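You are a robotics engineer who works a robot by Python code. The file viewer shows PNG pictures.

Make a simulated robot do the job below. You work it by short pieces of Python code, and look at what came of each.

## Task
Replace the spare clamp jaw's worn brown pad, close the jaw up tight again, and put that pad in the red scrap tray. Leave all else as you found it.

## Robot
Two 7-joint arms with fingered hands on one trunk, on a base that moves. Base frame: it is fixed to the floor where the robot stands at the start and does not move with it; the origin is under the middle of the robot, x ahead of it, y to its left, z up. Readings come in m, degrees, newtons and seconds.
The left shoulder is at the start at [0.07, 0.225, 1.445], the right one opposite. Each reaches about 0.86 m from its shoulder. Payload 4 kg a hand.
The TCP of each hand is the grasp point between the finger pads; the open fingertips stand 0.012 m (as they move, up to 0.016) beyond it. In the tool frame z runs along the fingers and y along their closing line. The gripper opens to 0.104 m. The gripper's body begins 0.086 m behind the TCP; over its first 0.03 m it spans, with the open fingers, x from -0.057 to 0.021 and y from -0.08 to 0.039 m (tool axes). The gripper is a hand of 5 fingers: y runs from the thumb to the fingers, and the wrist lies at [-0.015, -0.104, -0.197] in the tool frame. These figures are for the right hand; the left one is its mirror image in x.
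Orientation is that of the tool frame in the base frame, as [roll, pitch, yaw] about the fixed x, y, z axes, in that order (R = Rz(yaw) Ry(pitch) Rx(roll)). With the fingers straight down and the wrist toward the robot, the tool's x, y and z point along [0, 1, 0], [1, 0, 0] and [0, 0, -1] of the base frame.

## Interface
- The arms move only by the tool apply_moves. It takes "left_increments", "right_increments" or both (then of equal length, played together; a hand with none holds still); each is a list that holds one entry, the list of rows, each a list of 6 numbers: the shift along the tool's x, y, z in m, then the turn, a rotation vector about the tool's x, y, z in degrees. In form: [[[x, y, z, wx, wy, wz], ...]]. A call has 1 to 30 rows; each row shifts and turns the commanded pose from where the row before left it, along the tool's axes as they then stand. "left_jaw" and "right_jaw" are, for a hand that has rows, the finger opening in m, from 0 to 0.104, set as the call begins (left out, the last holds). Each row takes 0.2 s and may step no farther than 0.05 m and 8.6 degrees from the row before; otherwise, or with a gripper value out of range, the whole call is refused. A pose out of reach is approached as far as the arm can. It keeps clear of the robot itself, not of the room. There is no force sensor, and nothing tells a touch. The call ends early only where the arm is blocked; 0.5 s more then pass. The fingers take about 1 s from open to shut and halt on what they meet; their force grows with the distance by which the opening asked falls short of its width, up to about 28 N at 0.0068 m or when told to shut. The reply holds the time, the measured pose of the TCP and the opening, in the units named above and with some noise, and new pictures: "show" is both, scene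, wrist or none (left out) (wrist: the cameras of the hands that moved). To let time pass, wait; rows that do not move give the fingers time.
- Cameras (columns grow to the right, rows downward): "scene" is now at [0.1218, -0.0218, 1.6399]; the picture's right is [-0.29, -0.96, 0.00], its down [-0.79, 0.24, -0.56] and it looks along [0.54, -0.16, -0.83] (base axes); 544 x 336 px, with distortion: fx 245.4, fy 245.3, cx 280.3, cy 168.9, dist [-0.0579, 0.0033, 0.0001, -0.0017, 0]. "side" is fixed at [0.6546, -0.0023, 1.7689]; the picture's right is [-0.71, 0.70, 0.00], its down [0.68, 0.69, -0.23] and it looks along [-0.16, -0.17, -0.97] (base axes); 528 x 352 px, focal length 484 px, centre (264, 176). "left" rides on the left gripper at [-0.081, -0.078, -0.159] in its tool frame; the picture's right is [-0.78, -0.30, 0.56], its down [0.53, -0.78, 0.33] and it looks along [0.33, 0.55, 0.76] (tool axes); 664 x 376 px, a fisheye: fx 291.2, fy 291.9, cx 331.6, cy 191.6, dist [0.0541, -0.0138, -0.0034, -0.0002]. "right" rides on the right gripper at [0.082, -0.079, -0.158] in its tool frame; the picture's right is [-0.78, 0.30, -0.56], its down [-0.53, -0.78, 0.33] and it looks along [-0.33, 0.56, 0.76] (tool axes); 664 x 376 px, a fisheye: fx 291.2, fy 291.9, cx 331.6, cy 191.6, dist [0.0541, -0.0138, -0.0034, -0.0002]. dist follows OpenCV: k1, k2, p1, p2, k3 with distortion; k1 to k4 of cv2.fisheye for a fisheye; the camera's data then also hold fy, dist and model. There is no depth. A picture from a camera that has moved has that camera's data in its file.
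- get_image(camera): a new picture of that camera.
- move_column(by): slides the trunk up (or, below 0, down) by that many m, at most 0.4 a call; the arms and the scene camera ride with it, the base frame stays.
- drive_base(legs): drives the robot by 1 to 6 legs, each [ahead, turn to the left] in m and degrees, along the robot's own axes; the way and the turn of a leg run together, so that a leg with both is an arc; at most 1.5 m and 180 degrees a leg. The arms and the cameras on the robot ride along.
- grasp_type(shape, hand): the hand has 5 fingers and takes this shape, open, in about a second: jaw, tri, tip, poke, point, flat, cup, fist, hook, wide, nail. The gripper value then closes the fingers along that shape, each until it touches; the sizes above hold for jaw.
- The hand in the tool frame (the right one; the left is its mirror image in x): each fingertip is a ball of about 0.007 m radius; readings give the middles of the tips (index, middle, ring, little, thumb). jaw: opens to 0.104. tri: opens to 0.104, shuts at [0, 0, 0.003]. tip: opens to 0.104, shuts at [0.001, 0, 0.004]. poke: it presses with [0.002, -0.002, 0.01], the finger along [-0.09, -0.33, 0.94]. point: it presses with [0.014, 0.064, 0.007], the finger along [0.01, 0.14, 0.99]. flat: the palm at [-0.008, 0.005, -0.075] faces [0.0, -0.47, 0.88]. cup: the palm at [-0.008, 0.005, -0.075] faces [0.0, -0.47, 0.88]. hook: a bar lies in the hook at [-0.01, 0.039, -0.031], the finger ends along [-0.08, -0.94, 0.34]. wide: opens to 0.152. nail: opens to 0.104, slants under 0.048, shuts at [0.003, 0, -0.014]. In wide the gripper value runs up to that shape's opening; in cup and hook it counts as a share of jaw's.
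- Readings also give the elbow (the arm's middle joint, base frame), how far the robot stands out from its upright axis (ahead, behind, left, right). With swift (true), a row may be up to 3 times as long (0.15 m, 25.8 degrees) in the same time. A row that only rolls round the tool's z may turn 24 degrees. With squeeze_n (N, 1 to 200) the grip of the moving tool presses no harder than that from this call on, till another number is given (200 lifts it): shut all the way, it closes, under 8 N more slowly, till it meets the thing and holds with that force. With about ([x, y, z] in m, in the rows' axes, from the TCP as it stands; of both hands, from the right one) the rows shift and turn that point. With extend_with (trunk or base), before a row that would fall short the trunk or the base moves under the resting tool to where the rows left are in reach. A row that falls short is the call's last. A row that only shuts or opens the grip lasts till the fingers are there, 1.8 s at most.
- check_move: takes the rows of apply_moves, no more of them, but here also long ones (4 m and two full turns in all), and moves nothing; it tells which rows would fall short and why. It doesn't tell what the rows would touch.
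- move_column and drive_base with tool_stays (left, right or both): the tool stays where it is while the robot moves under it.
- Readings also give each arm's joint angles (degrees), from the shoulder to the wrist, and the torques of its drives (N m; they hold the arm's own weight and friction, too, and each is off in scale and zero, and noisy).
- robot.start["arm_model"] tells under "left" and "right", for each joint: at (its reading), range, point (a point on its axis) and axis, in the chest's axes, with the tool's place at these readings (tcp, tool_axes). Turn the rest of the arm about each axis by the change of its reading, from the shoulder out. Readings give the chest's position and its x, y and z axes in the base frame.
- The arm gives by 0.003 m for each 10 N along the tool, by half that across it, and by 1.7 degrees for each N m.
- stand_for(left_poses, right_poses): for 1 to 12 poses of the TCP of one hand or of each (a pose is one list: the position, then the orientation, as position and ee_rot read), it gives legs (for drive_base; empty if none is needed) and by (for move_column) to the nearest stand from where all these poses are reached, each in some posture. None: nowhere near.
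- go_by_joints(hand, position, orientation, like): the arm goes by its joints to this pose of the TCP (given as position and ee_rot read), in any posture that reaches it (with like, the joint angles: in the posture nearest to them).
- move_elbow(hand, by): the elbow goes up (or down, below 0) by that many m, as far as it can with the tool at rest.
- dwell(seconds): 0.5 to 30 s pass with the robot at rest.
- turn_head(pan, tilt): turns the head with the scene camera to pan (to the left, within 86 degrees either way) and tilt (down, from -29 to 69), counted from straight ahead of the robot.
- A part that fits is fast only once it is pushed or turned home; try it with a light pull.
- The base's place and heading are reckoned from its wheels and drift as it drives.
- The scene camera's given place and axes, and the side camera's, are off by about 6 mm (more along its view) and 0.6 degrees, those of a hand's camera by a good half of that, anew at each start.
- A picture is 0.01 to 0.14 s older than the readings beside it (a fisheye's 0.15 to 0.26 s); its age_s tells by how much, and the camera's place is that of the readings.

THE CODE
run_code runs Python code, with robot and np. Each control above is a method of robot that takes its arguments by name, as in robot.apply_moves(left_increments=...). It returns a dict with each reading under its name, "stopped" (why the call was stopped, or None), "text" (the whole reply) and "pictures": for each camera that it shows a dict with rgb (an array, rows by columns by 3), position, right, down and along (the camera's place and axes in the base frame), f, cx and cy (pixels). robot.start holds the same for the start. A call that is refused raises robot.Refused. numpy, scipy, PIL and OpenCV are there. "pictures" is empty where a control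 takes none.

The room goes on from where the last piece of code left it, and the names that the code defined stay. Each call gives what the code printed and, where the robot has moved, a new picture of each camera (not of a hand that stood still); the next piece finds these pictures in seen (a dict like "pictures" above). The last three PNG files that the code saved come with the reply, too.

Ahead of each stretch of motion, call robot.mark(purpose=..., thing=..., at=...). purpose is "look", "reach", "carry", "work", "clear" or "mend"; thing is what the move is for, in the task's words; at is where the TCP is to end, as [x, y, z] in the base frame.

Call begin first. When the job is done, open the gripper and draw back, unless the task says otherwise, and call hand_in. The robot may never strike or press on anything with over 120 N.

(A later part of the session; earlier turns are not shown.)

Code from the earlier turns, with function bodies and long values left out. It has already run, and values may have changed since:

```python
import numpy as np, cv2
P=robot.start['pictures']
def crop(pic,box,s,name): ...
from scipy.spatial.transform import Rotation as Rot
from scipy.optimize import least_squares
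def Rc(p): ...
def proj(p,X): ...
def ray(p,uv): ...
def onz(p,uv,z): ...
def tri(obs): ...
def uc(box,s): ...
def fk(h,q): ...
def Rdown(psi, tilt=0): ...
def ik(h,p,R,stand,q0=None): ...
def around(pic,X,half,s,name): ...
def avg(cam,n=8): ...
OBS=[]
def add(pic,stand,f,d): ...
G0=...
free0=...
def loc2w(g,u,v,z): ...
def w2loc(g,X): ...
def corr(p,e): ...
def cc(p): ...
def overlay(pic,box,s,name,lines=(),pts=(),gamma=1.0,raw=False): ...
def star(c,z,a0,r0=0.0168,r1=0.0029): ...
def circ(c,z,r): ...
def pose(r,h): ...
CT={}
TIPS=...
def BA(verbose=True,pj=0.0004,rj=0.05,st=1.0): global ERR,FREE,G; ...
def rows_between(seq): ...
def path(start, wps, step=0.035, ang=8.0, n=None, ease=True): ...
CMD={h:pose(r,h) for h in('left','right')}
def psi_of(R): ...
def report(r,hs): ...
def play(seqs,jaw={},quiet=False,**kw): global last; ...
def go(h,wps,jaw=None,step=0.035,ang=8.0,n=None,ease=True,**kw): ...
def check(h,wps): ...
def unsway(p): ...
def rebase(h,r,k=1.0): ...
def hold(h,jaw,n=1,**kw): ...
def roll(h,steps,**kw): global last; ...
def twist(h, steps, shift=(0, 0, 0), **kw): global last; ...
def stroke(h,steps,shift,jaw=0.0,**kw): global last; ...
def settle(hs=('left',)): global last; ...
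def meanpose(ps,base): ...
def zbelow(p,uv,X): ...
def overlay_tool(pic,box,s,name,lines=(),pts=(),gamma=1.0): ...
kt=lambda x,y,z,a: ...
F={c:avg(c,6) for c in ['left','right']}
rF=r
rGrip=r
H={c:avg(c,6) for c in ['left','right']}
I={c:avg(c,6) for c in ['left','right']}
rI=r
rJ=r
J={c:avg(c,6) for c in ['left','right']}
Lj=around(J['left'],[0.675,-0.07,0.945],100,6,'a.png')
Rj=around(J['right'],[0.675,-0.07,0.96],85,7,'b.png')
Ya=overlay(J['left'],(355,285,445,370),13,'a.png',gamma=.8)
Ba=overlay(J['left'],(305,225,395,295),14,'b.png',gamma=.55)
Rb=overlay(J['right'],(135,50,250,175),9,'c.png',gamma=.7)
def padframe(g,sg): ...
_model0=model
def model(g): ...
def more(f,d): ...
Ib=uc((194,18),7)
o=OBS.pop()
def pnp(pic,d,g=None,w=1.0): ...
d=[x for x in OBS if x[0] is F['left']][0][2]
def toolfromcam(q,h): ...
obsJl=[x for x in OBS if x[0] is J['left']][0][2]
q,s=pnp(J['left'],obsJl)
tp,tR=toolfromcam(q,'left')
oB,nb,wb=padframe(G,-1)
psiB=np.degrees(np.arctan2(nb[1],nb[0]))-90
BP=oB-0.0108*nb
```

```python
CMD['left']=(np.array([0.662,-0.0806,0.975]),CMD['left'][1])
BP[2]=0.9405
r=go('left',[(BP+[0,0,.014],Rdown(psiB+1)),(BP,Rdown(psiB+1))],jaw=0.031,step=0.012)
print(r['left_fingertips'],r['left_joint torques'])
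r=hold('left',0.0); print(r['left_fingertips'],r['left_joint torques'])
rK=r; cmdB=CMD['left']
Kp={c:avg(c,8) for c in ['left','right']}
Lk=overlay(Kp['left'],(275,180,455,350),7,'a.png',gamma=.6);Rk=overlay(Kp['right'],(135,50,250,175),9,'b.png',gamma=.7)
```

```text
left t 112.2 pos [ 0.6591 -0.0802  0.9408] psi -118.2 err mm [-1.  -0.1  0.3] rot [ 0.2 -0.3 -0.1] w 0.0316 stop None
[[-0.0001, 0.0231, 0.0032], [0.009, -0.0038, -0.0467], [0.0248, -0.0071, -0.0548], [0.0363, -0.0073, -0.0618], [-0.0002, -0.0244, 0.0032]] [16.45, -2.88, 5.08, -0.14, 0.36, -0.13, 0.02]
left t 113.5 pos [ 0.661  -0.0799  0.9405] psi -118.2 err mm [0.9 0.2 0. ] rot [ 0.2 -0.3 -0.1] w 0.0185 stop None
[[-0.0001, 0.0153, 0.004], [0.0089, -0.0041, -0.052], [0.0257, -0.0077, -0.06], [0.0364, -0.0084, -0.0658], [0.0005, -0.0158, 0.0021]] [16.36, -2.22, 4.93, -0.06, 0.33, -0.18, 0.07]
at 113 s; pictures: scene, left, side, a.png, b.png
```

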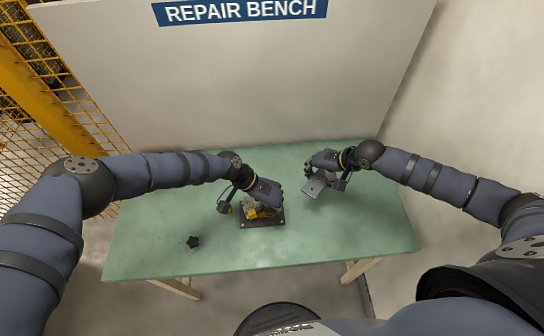

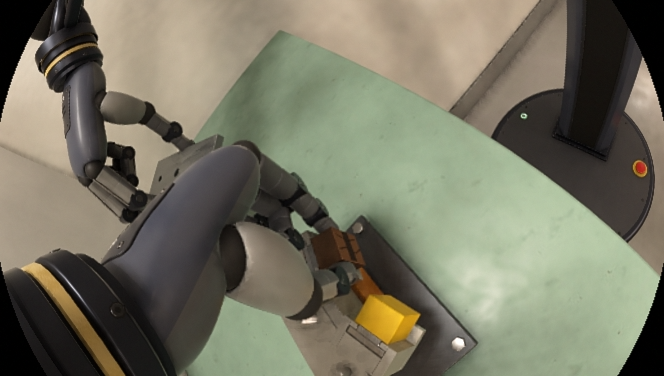

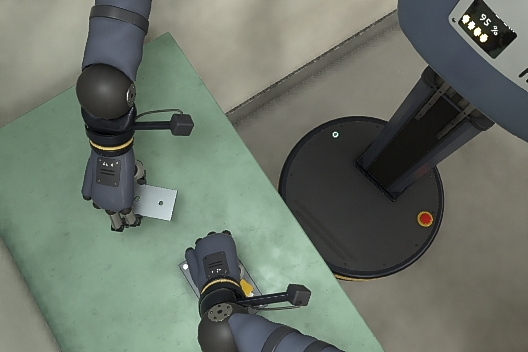

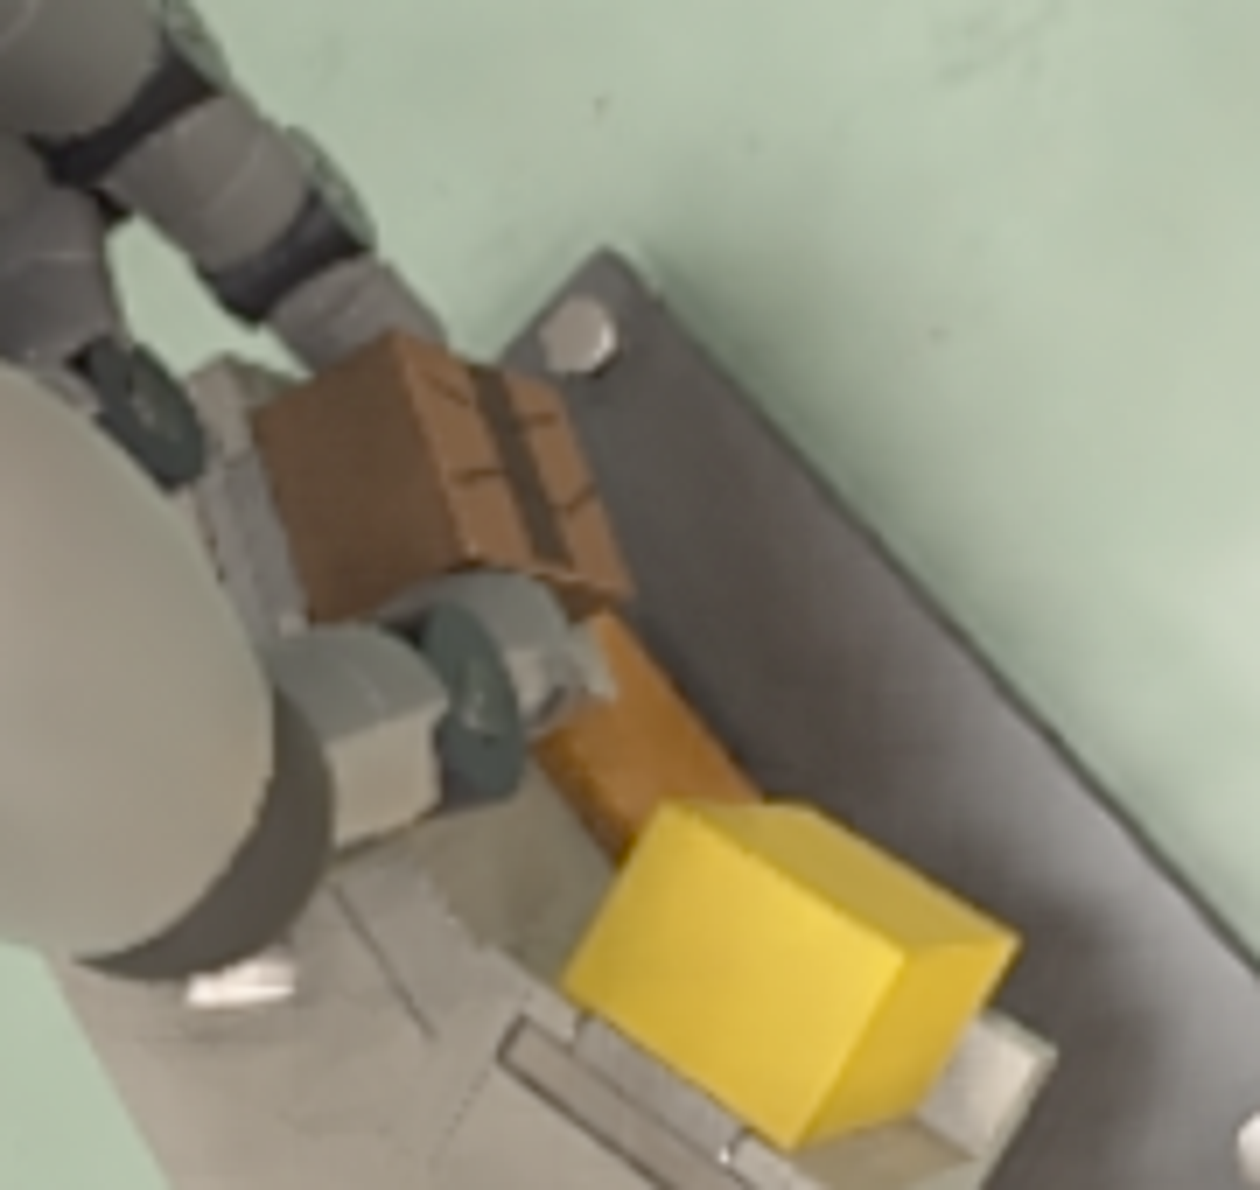

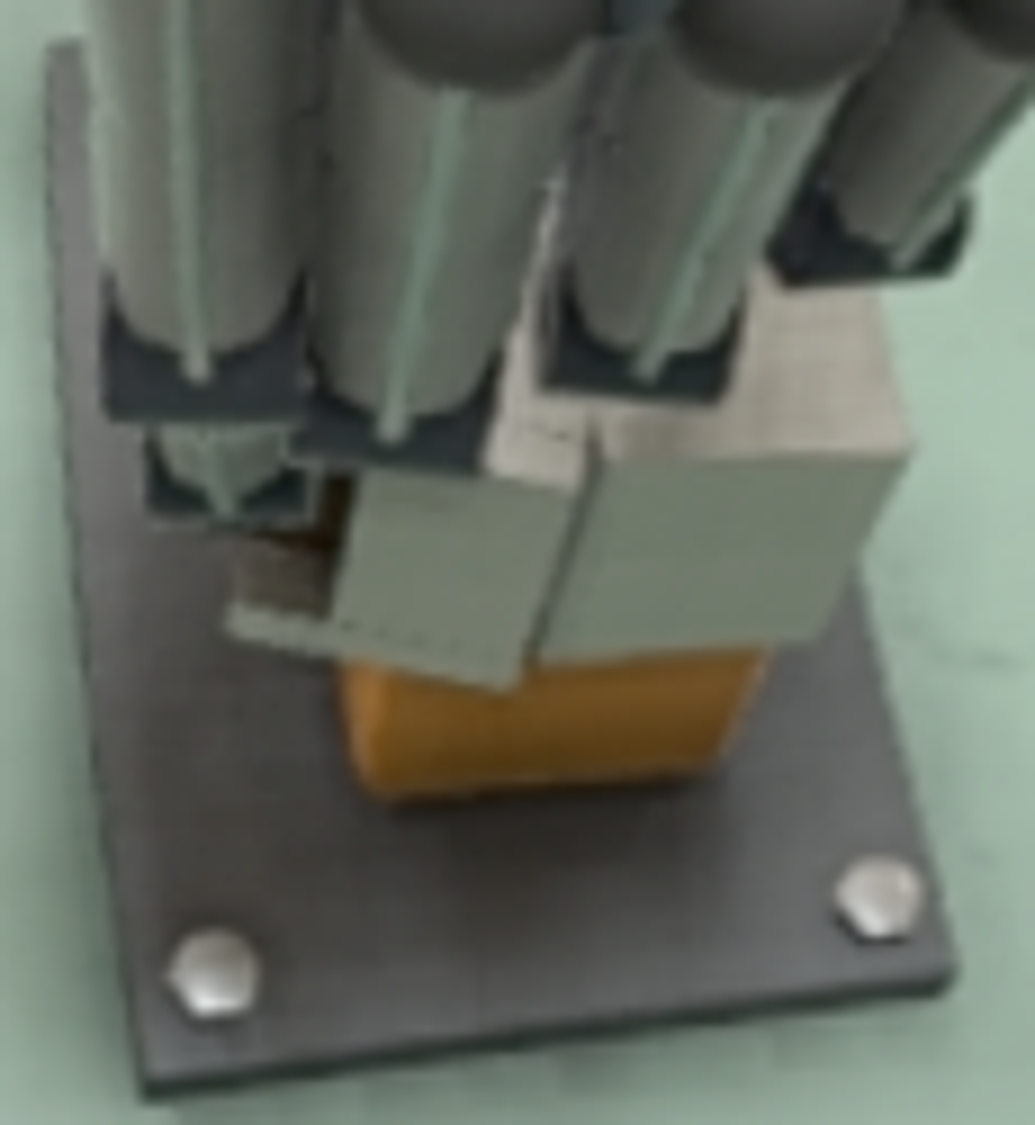

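```python
p,R=CMD['left']
robot.mark(purpose='work',thing='worn brown pad (pull out of its slot)',at=(p+[0,0,.045]).round(4).tolist())
seq=[(p+[0,0,z],R) for z in (0,.002,.005,.009,.014,.019,.023,.026)]
r=play({'left':seq}); print(r['left_fingertips'],r['left_joint torques'])
r=settle(('left',)); rM=r; cmdM=CMD['left']; print(r['left_joint torques'])
Mp={c:avg(c,8) for c in ['left','right']}
Lk=overlay(Mp['left'],(275,180,455,350),7,'a.png',gamma=.6);Rk=overlay(Mp['right'],(135,50,250,175),9,'b.png',gamma=.7)
```

```text
left t 115.4 pos [ 0.6609 -0.0794  0.9681] psi -118.2 err mm [0.8 0.7 1.6] rot [ 0.2 -0.3 -0.1] w 0.0179 stop None
[[-0.0014, 0.0154, 0.0036], [0.0086, -0.0027, -0.0589], [0.025, -0.0048, -0.0654], [0.0368, -0.0058, -0.0698], [0.0005, -0.0158, 0.0021]] [16.43, -1.75, 5.63, 0.19, 0.34, -0.11, -0.04]
left t 115.9 pos [ 0.6609 -0.0794  0.968 ] psi -118.2 err mm [0.8 0.7 1.5] rot [ 0.2 -0.3 -0.1] w 0.0179 stop None
[16.52, -1.91, 5.47, 0.01, 0.27, -0.24, 0.06]
at 116 s; pictures: scene, left, side, a.png, b.png
```

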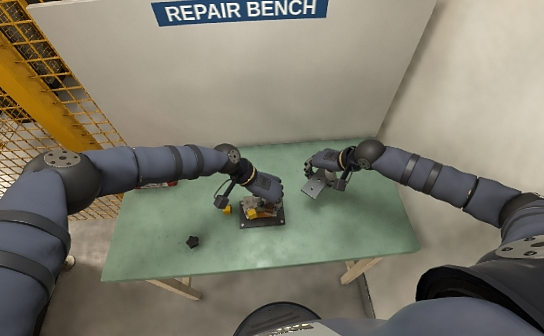

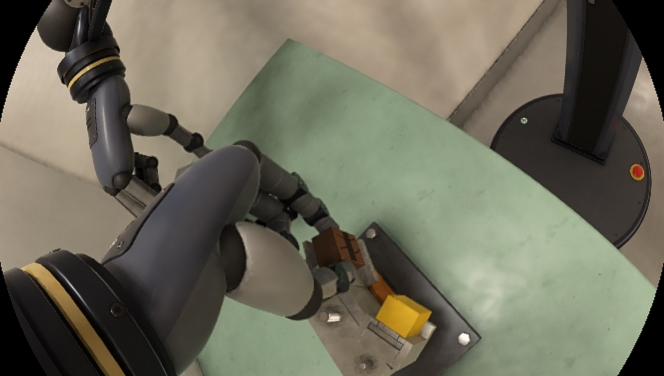

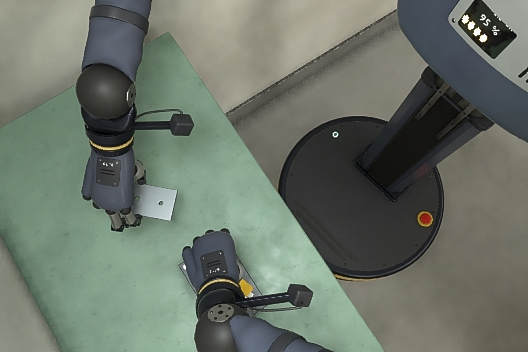

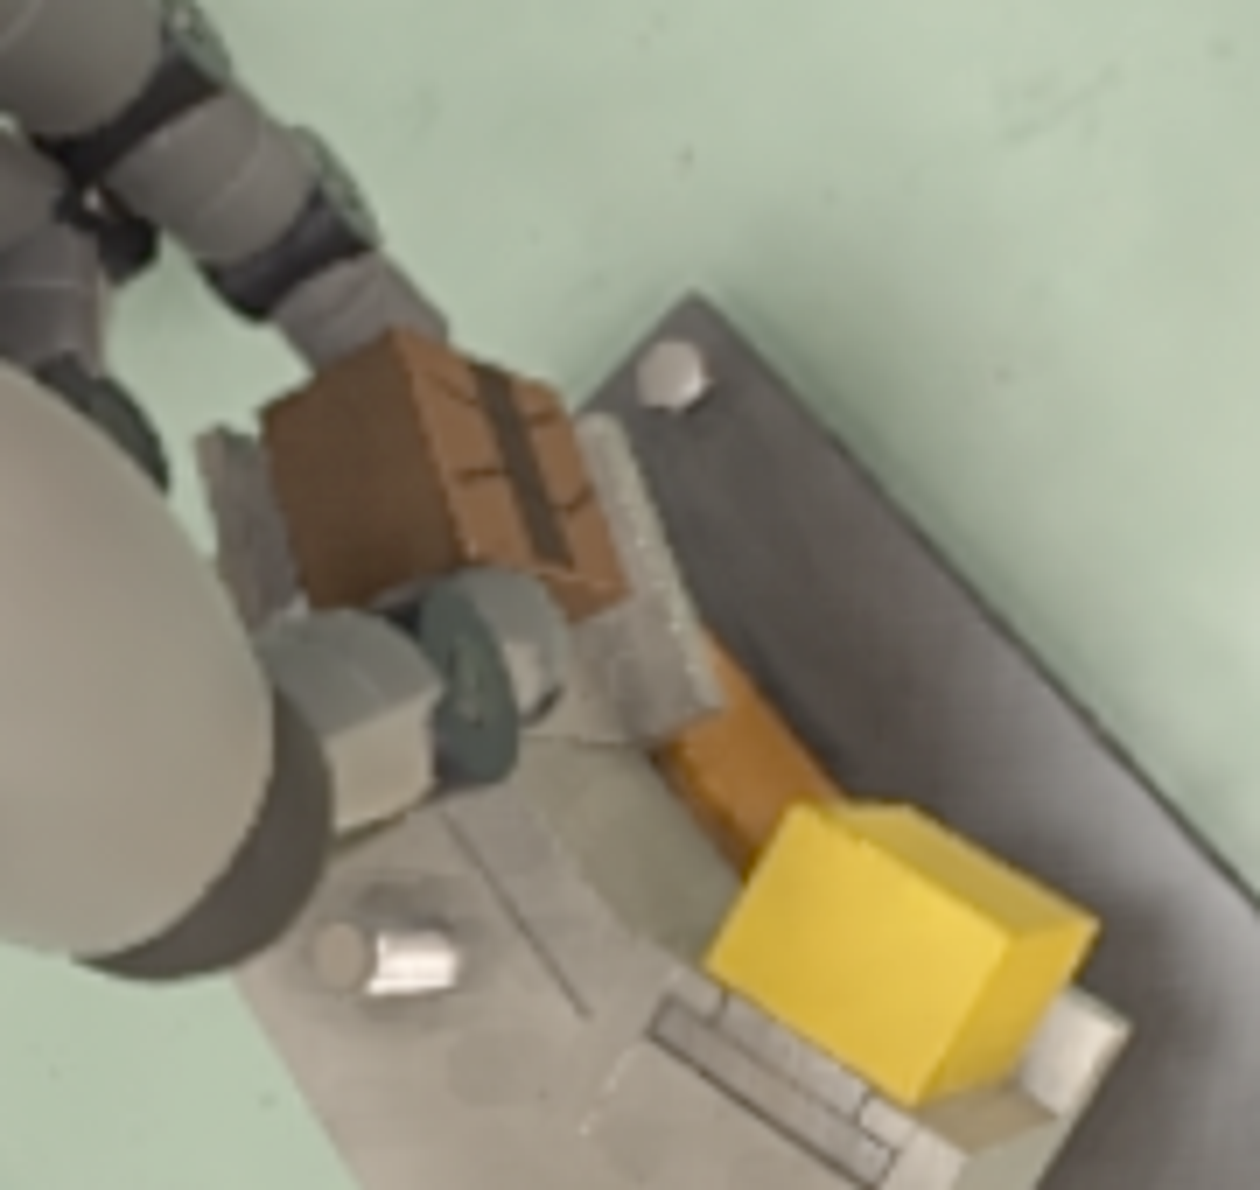

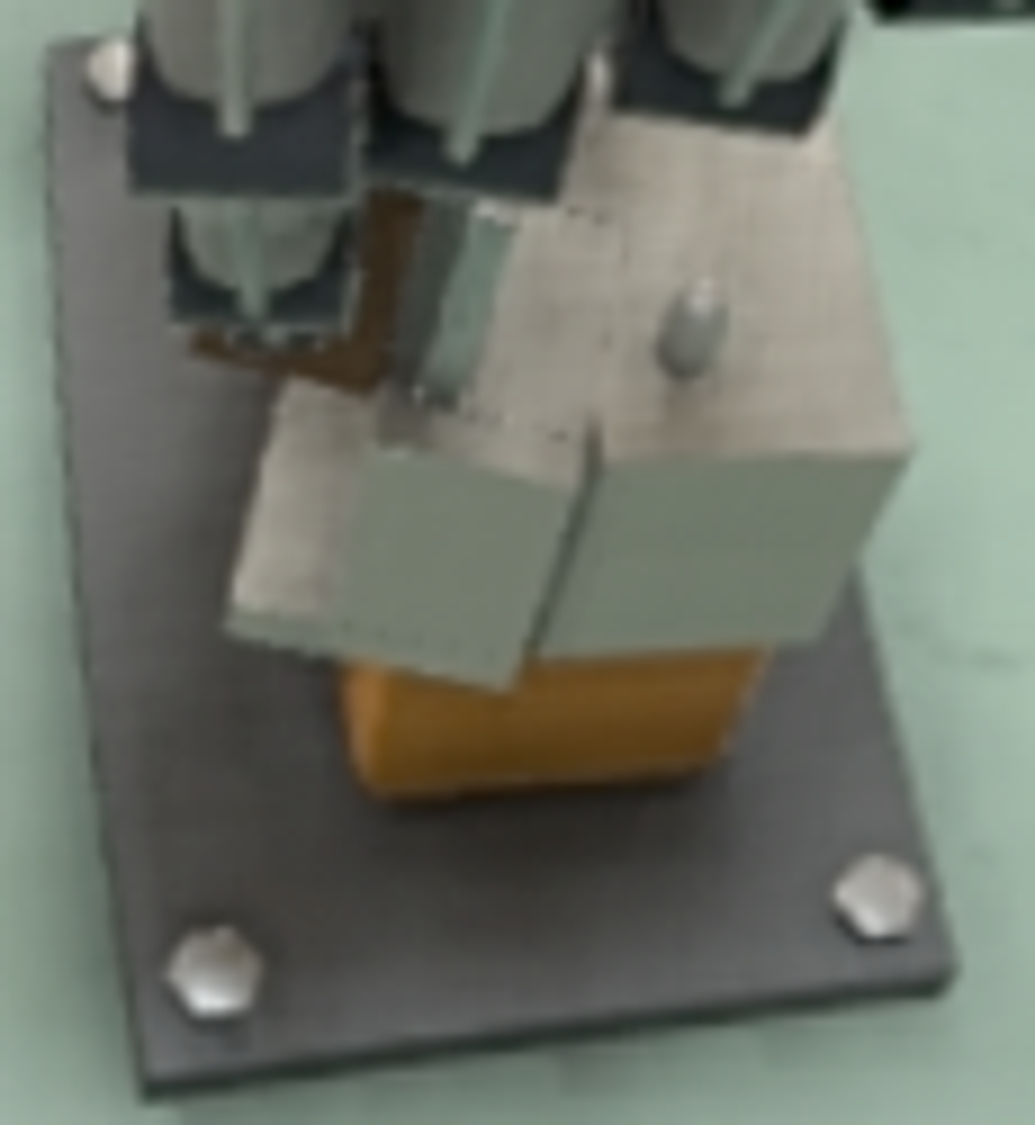

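```python
overlay(Mp['right'],(165,65,210,110),22,'c.png',gamma=.7)
BS=np.array([0.765,0.135,0.8853])
robot.mark(purpose='carry',thing='worn brown pad',at=BS.tolist())
p,R=CMD['left']
seq=[(p,R),(p+[0,0,.003],R),(p+[0,0,.008],R)]
seq+=path(seq[-1],[(p+[0,0,.03],R),([0.70,0.02,1.005],Rdown(-113)),(BS+[-.005,-.015,.06],Rdown(-108)),(BS+[0,0,.012],Rdown(-107))],step=0.03)[1:]
r=play({'left':seq}); print(r['left_joint torques'],r['left_fingertips'])
e=pose(r,'left')[0]-CMD['left'][0]
N1={c:avg(c,8) for c in ['left','right']}
overlay(N1['left'],(240,60,460,330),4,'a.png',gamma=.6);overlay(N1['right'],(150,30,230,120),12,'b.png',gamma=.7)
```

```text
left t 119.0 pos [0.7643 0.1349 0.9   ] psi -106.8 err mm [-0.7 -0.1  2.7] rot [-0.1 -0.1  0.2] w 0.0179 stop None
[17.82, 0.36, 3.24, -0.41, 0.37, 0.05, 0.06] [[-0.0014, 0.0154, 0.0036], [0.0086, -0.0027, -0.0589], [0.025, -0.0048, -0.0654], [0.0368, -0.0058, -0.0698], [0.0005, -0.0158, 0.0021]]
at 119 s; pictures: scene, left, side, c.png, a.png, b.png
```

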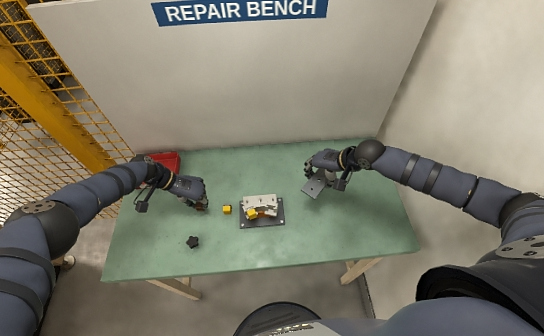

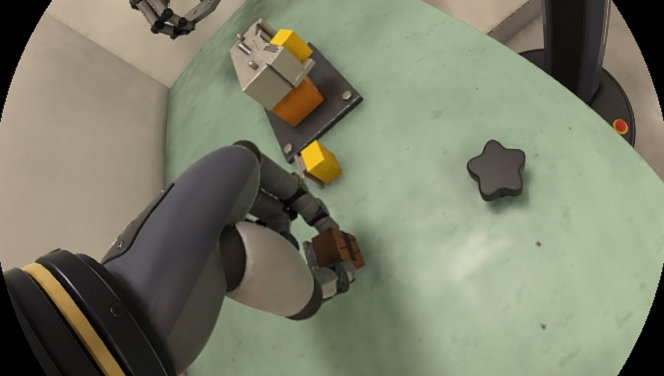

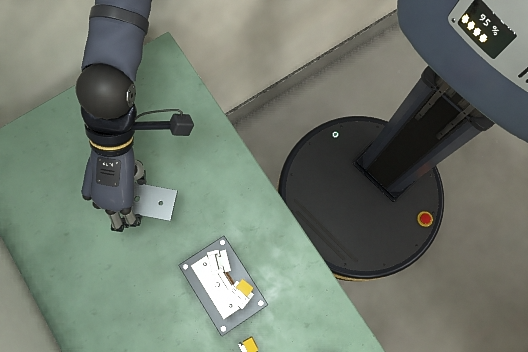

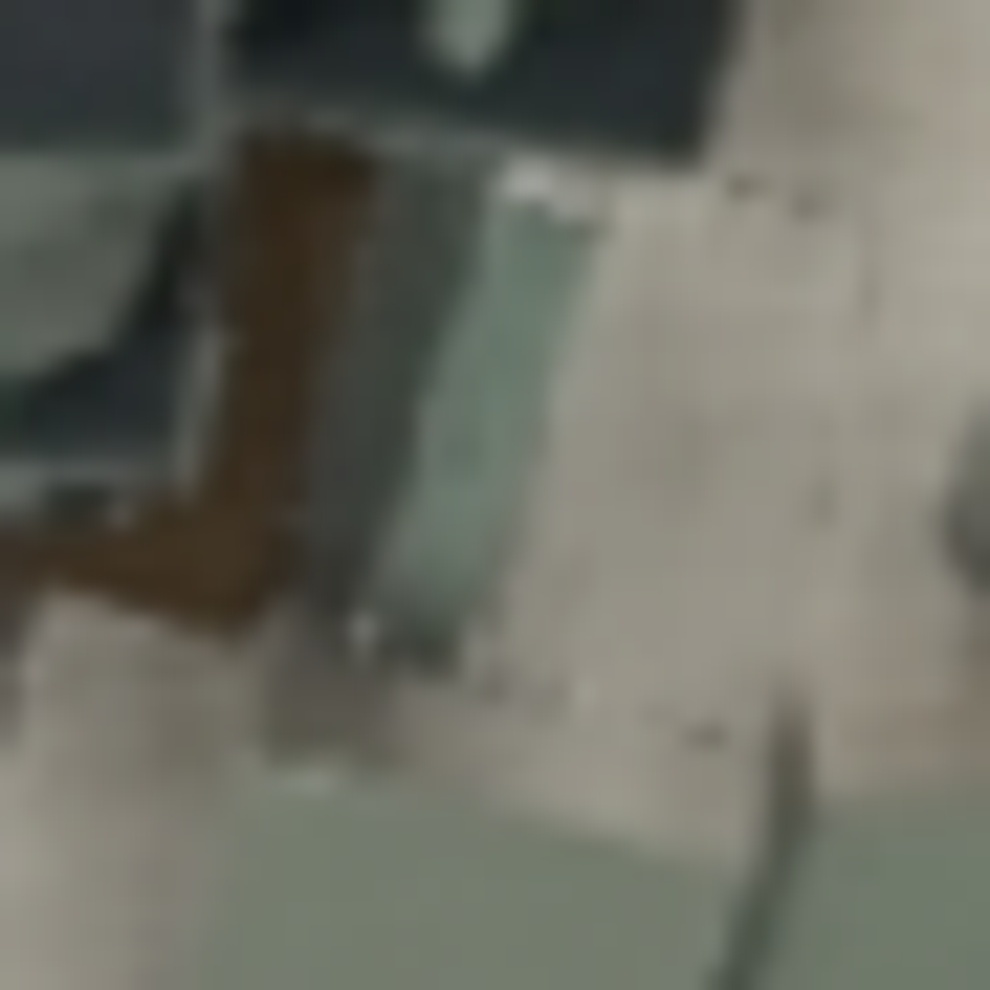

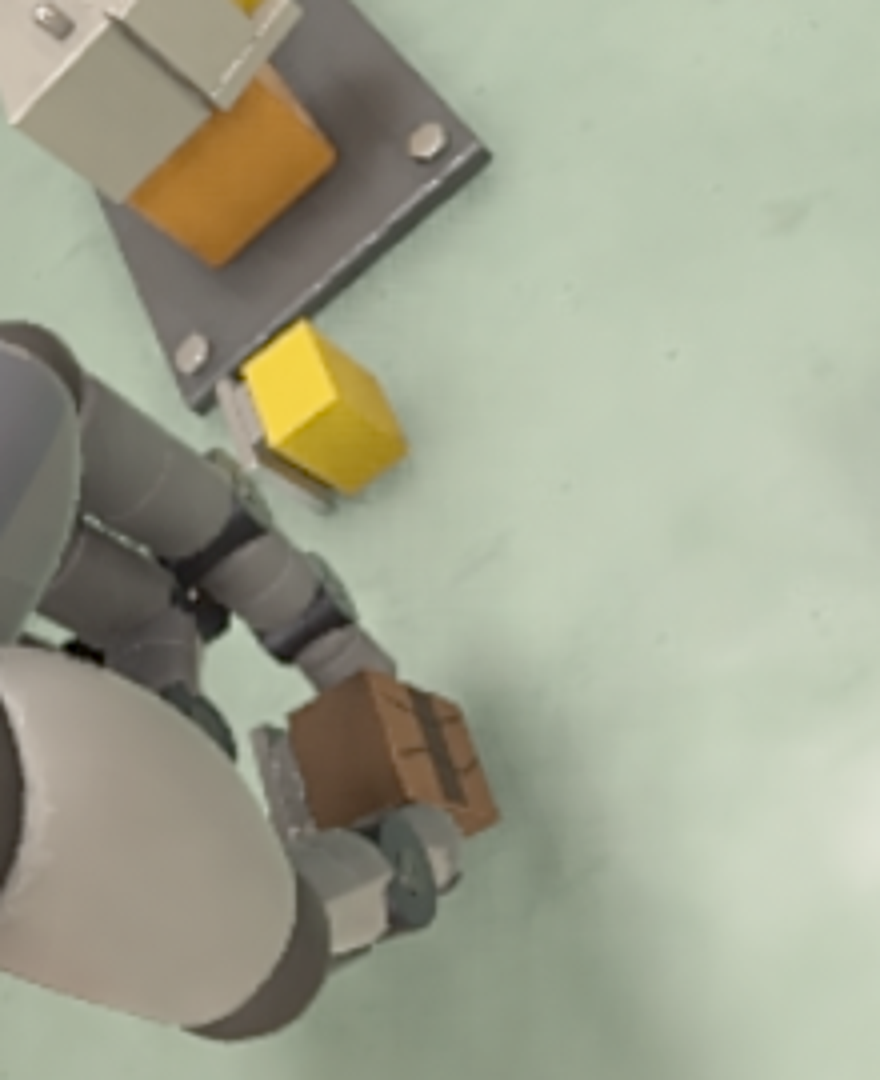

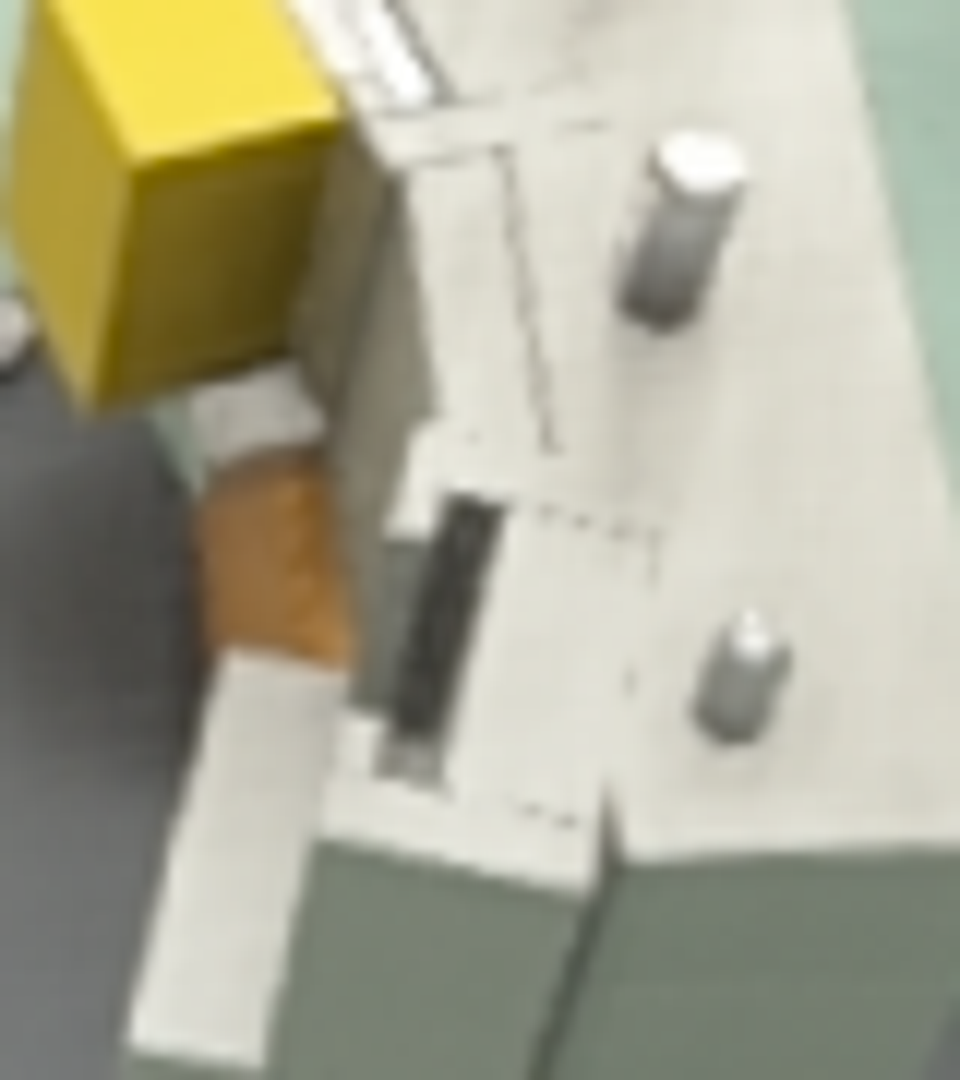

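```python
CMD['left']=(CMD['left'][0]+[-0.0005,0,0.0022],CMD['left'][1])
r=go('left',[(BS-[0,0,.0008],Rdown(-107))],step=0.005); print(r['left_joint torques'])
SF=(FREE['spFR']+FREE['spFL'])/2; dS=FREE['spFL']-FREE['spFR']; aS=np.arctan2(dS[1],dS[0])-np.pi/2
nS=np.array([np.cos(aS),np.sin(aS),0]); psiS=np.degrees(aS)-90; SP=SF+0.0072*nS; SP[2]=SF[2]-0.0045; print(SP,psiS)
robot.mark(purpose='reach',thing='new yellow pad',at=SP.round(4).tolist())
p,R=CMD['left']
seq=[(p,R),(p,R)]+path((p,R),[(p+[0,0,.025],R),((p+SP)/2+[0,0,.042],R),(SP+[0,0,.028],Rdown(psiS))],step=0.022)[1:]
r=play({'left':seq},{'left':0.036})
r=settle(('left',)); rO=r; print(r['left_fingertips'])
O={c:avg(c,8) for c in ['left','right']}
Lo=overlay(O['left'],(250,130,450,376),5,'a.png',gamma=.6);Lo2=overlay(O['left'],(315,220,385,290),15,'b.png',gamma=.8)
overlay(O['right'],(200,140,400,320),5,'c.png',gamma=.8)
```

```text
left t 120.0 pos [0.7657 0.1349 0.8846] psi -106.8 err mm [ 0.7 -0.1  0.1] rot [-0.1 -0.1  0.2] w 0.0179 stop None
[16.76, -0.68, 2.95, -0.66, 0.42, -0.08, -0.02]
[0.73323635 0.04983017 0.88512077] -107.52963602890803
left t 122.7 pos [0.7355 0.0499 0.9123] psi -107.2 err mm [ 2.3  0.1 -0.8] rot [ 0.3 -0.1  0.3] w 0.0381 stop None
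left t 123.2 pos [0.7354 0.0499 0.9123] psi -107.2 err mm [ 2.2  0.1 -0.8] rot [ 0.2 -0.1  0.3] w 0.0381 stop None
[[0.0003, 0.0246, 0.0048], [0.0094, -0.0034, -0.0471], [0.0253, -0.0072, -0.056], [0.0355, -0.0085, -0.0619], [0.0004, -0.0263, 0.0028]]
at 123 s; pictures: scene, left, side, a.png, b.png, c.png
```

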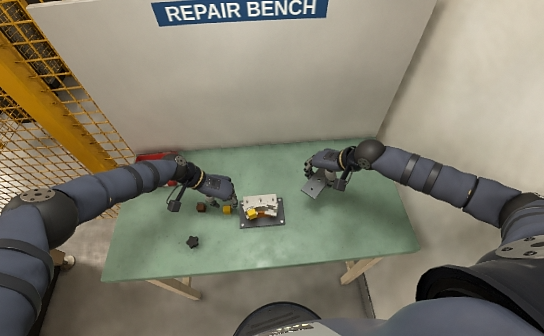

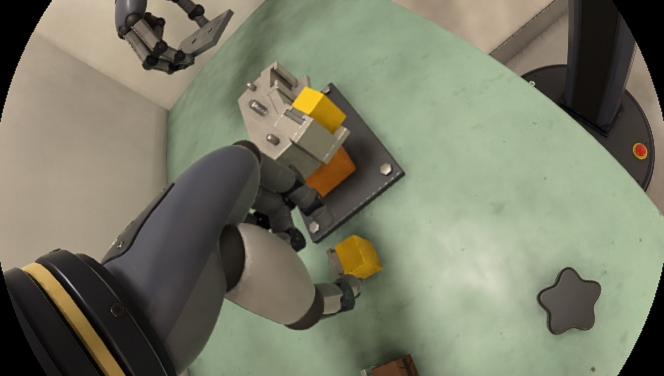

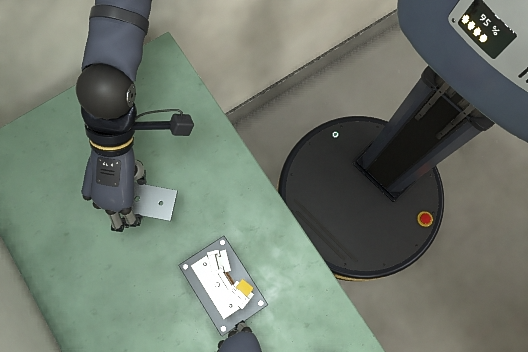

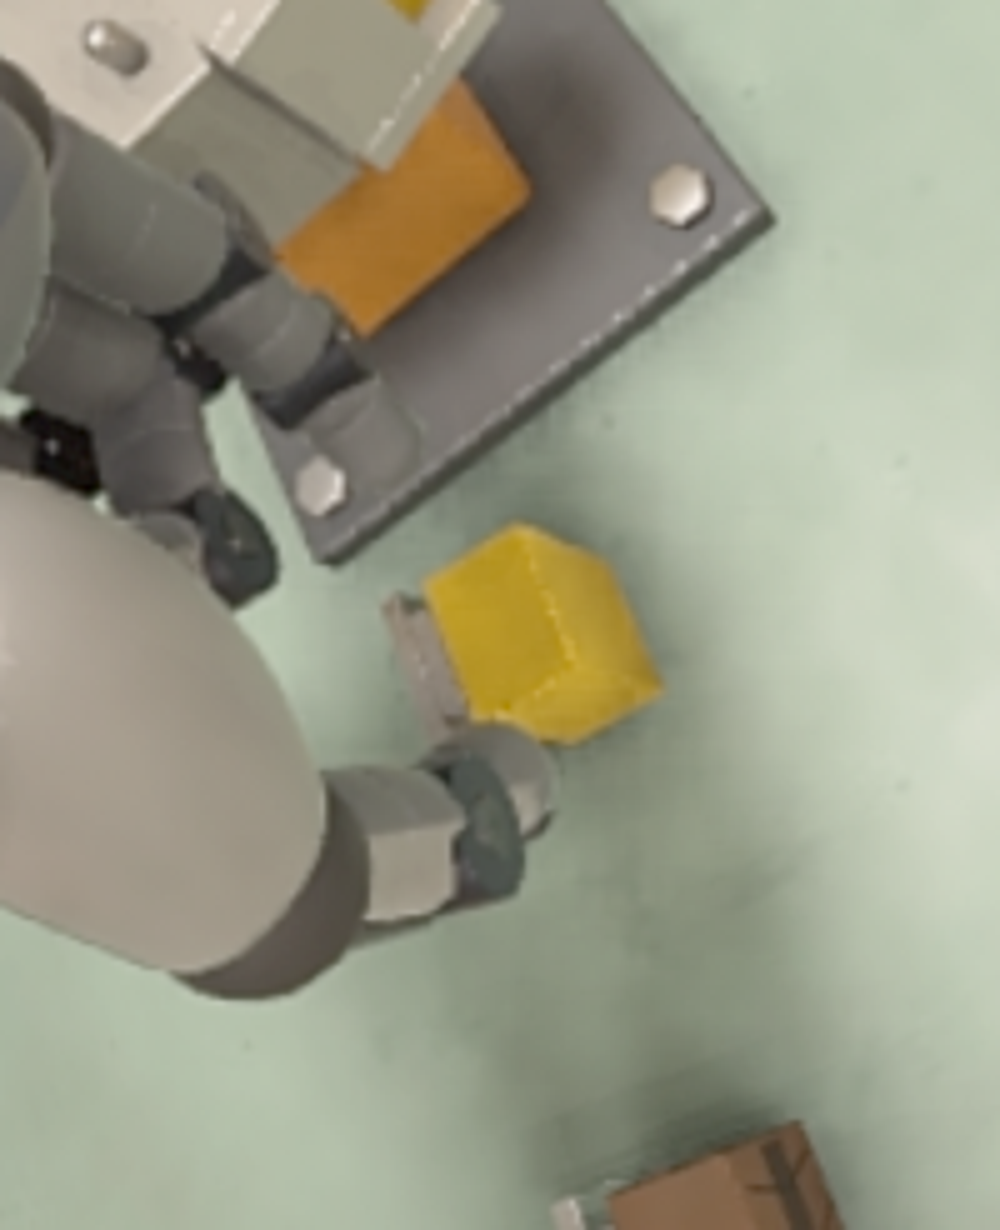

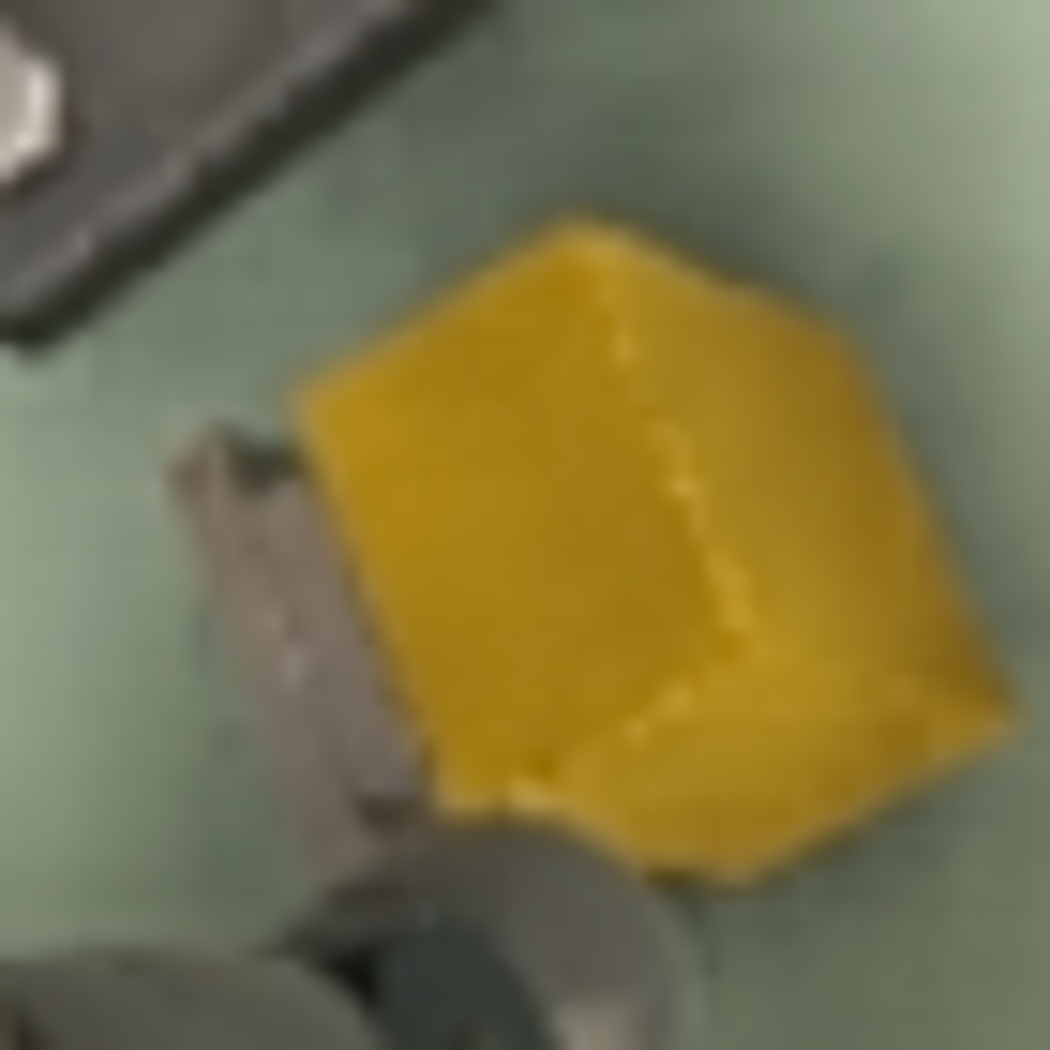

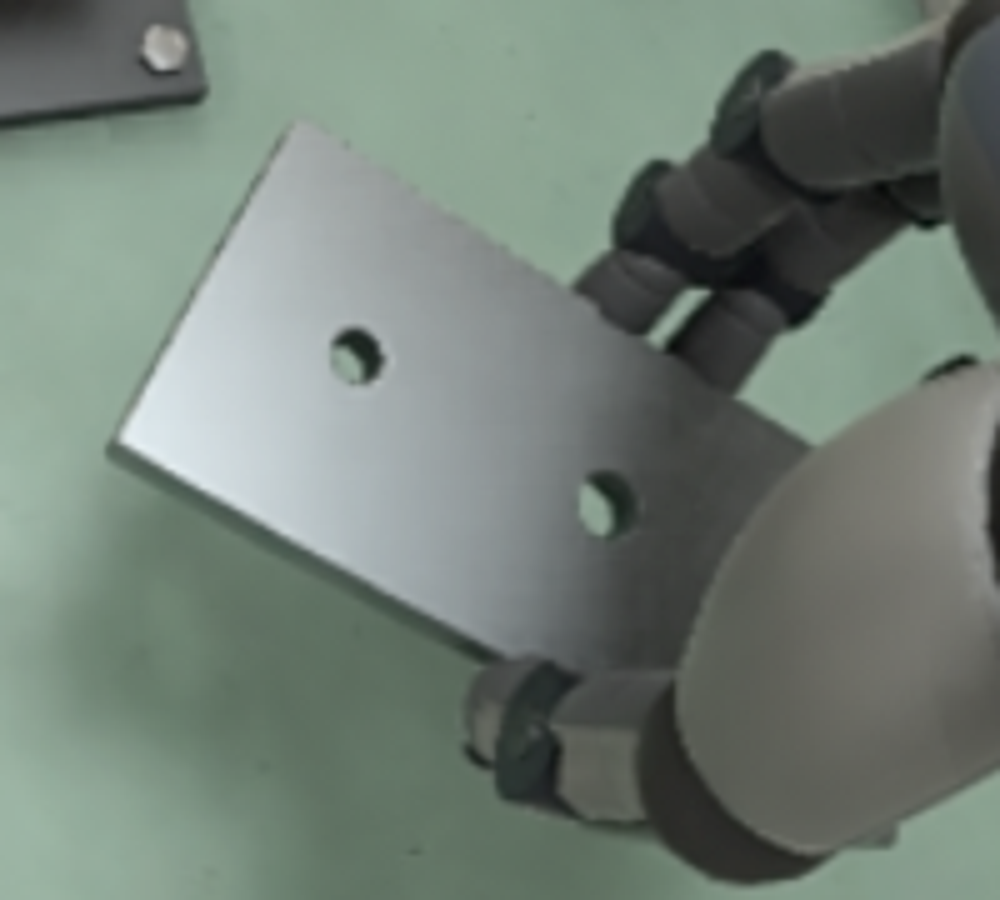

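```python
hP=G['zr']-G['zrb']
def padpts(d=None):
    d=G['d'];hw=G['hw'];h=hP
    return dict(tfR=(-d,-hw,0),tfL=(-d,hw,0),tbR=(0,-hw,0),tbL=(0,hw,0),bfR=(-d,-hw,-h),bfL=(-d,hw,-h),bbL=(0,hw,-h),bbR=(0,-hw,-h),fbR=(.008,-.0126,0),ffR=(.0042,-.0126,0))
RT=np.array([[1,0,0],[0,-1,0],[0,0,-1.]]) # pad axes in the left tool frame when aligned
def fitpad(d,x0=(0.0108,0,-.004),sig_tilt=.3,sig_z=.001):
    M=padpts(); X=np.array([M[k] for k in d]); U=np.array(list(d.values())); c=cc(CT['left'])
    def f(x):
        Xt=X@(Rot.from_rotvec(x[3:]).as_matrix()@RT).T+x[:3]
        return np.r_[(proj(c,Xt)-U).ravel()/.3,x[3:5]/np.radians(sig_tilt),(x[2]-x0[2])/sig_z]
    s=least_squares(f,np.r_[x0,0,0,0]); print('pad in tool mm',(s.x[:3]*1e3).round(2),'rot',np.degrees(s.x[3:]).round(2),'res',(s.fun[:-3]*.3).round(1)); return s.x
ap=lambda f,d:{k:np.array(f(*v)) for k,v in d.items()}
xK=fitpad(ap(Lk,dict(tfR=(400,328),tfL=(472,560),tbR=(249,414),bfR=(553,384),bfL=(637,597))),sig_z=.003)
xM=fitpad(ap(Lk,dict(tfR=(400,326),tfL=(470,558),tbR=(258,412),bfR=(552,382),bfL=(633,593),fbR=(194,437))),sig_z=.003)
xO=fitpad(ap(Lo2,dict(tfR=(585,212),tfL=(745,645),tbR=(295,392),bfR=(845,328),bfL=(1022,725),bbL=(745,888),fbR=(170,470))),x0=(.0108,0,.023),sig_z=.003)
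q,s=pnp(O['left'],ap(Lo,dict(sFL=(681,195),sBL=(321,486),bodyL=(122,147),bFL=(767,208),bBL=(320,560)))|dict(Ytfi=np.array([305.5,86.5])))
tp,tR=toolfromcam(q,'left'); print(tp.round(4),psi_of(tR),rO['left_position'],(s.fun[:12]*.3).round(1))
Sd=avg('side',8);Sc=avg('scene',8)
overlay(Sd,(190,280,290,352),10,'a.png');overlay(Sc,(195,165,295,235),10,'b.png',gamma=.8)
# knuckles of the curled fingers, from the right camera's view of the left hand
tpJ,tRJ=pose(rJ,'left')
for uv in[(435,690),(615,730),(830,685)]:
    dr=ray(cc(J['right']),Rj(*uv)); o=cc(J['right'])['position']
    print([ (tRJ.T@(o+dr*t-tpJ)).round(3).tolist() for t in(.135,.15,.165)])
```

```text
pad in tool mm [10.2  -0.54 -6.56] rot [-0.43 -0.43  1.12] res [-0.6 -0.5  0.6 -0.1  0.3 -0.2  0.2  0.7 -0.5  0.2]
pad in tool mm [11.74  1.5  -3.14] rot [-0.47 -0.53  1.98] res [-0.2 -0.2  0.6 -0.3 -0.2 -0.5  0.4  0.8 -0.6  0.2 -0.1  0.2]
pad in tool mm [ 9.99  0.39 22.89] rot [ 0.35 -0.13 -1.47] res [-0.6  0.3  0.9  0.3 -0.1  0.2  0.1  0.4 -0.1 -0.1 -0.  -0.5 -0.2 -0.6]
[0.7341 0.0517 0.9135] -107.18260338802479 [0.7354, 0.0499, 0.9123] [ -0.   -0.4   0.5  -0.7 -12.9  12.5  -0.1   0.   -0.2   0.4   0.9  -0.2]
[[0.001, 0.081, -0.073], [0.0, 0.071, -0.062], [-0.0, 0.061, -0.05]]
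[[0.013, 0.081, -0.073], [0.013, 0.071, -0.062], [0.014, 0.061, -0.05]]
[[0.025, 0.077, -0.078], [0.027, 0.067, -0.067], [0.028, 0.056, -0.056]]
at 123 s; pictures: a.png, b.png
```

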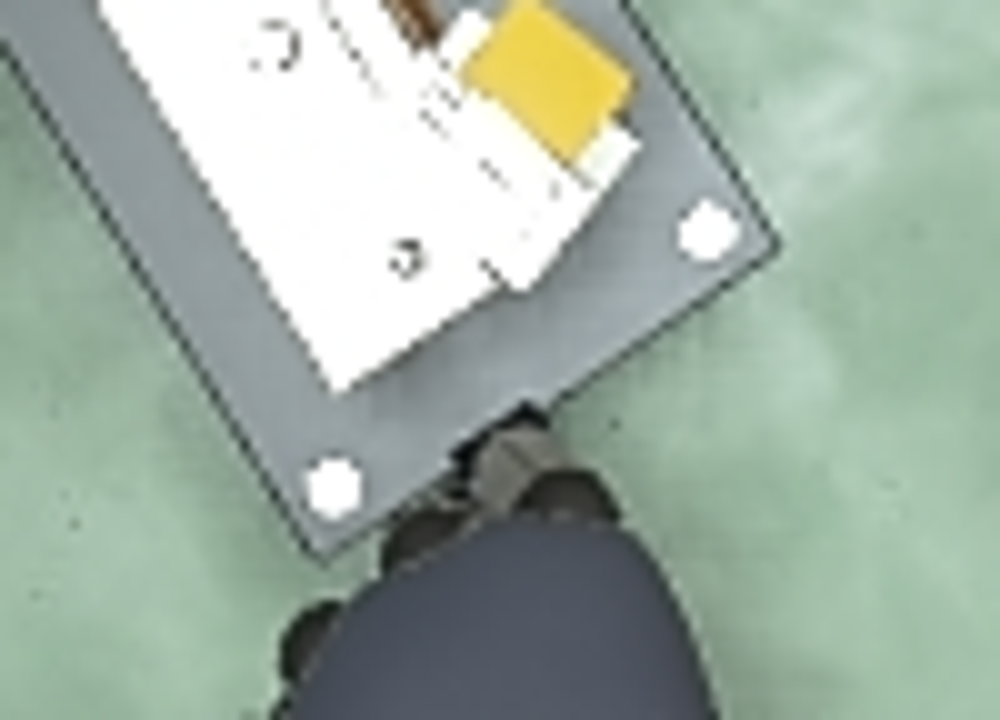

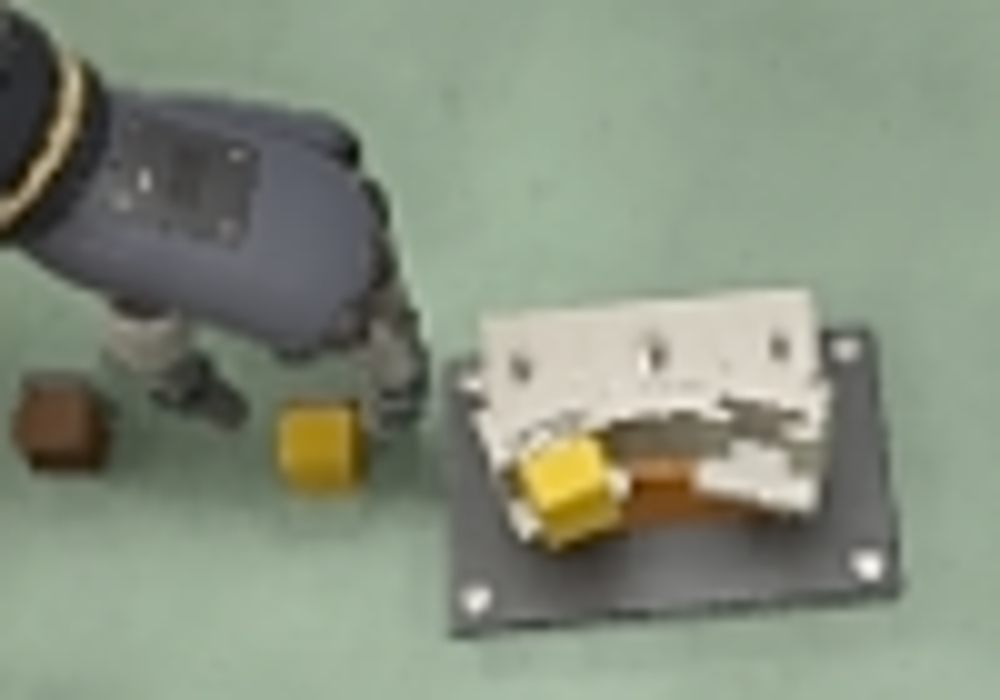

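```python
p,R=CMD['left']
tgt=p+R@np.array([-0.0005,0.0004,0.0272]); Rt=R@Rot.from_rotvec([0,0,np.radians(-0.8)]).as_matrix()
r=go('left',[(tgt,Rt)],step=0.011)
r=hold('left',0.0); print(r['left_fingertips'],r['left_joint torques']); rQ=r
Q=avg('left',8)
Lq=overlay(Q,(295,215,380,295),13,'a.png',gamma=.7);overlay(Mp['left'],(295,215,380,295),13,'b.png',gamma=.6)
```

```text
left t 124.4 pos [0.7328 0.0491 0.8851] psi -106.8 err mm [ 0.2 -0.5 -0.8] rot [ 0.3 -0.1 -0.1] w 0.0381 stop None
left t 126.1 pos [0.7333 0.0497 0.885 ] psi -106.8 err mm [ 0.7  0.1 -0.9] rot [ 0.3 -0.1 -0.1] w 0.0177 stop None
[[-0.0014, 0.0134, 0.0032], [0.0084, -0.0041, -0.0519], [0.0244, -0.0074, -0.0607], [0.0362, -0.007, -0.0662], [-0.0006, -0.0181, 0.0018]] [16.27, -1.51, 3.96, 0.0, 0.45, 0.0, 0.06]
at 126 s; pictures: scene, left, side, a.png, b.png
```

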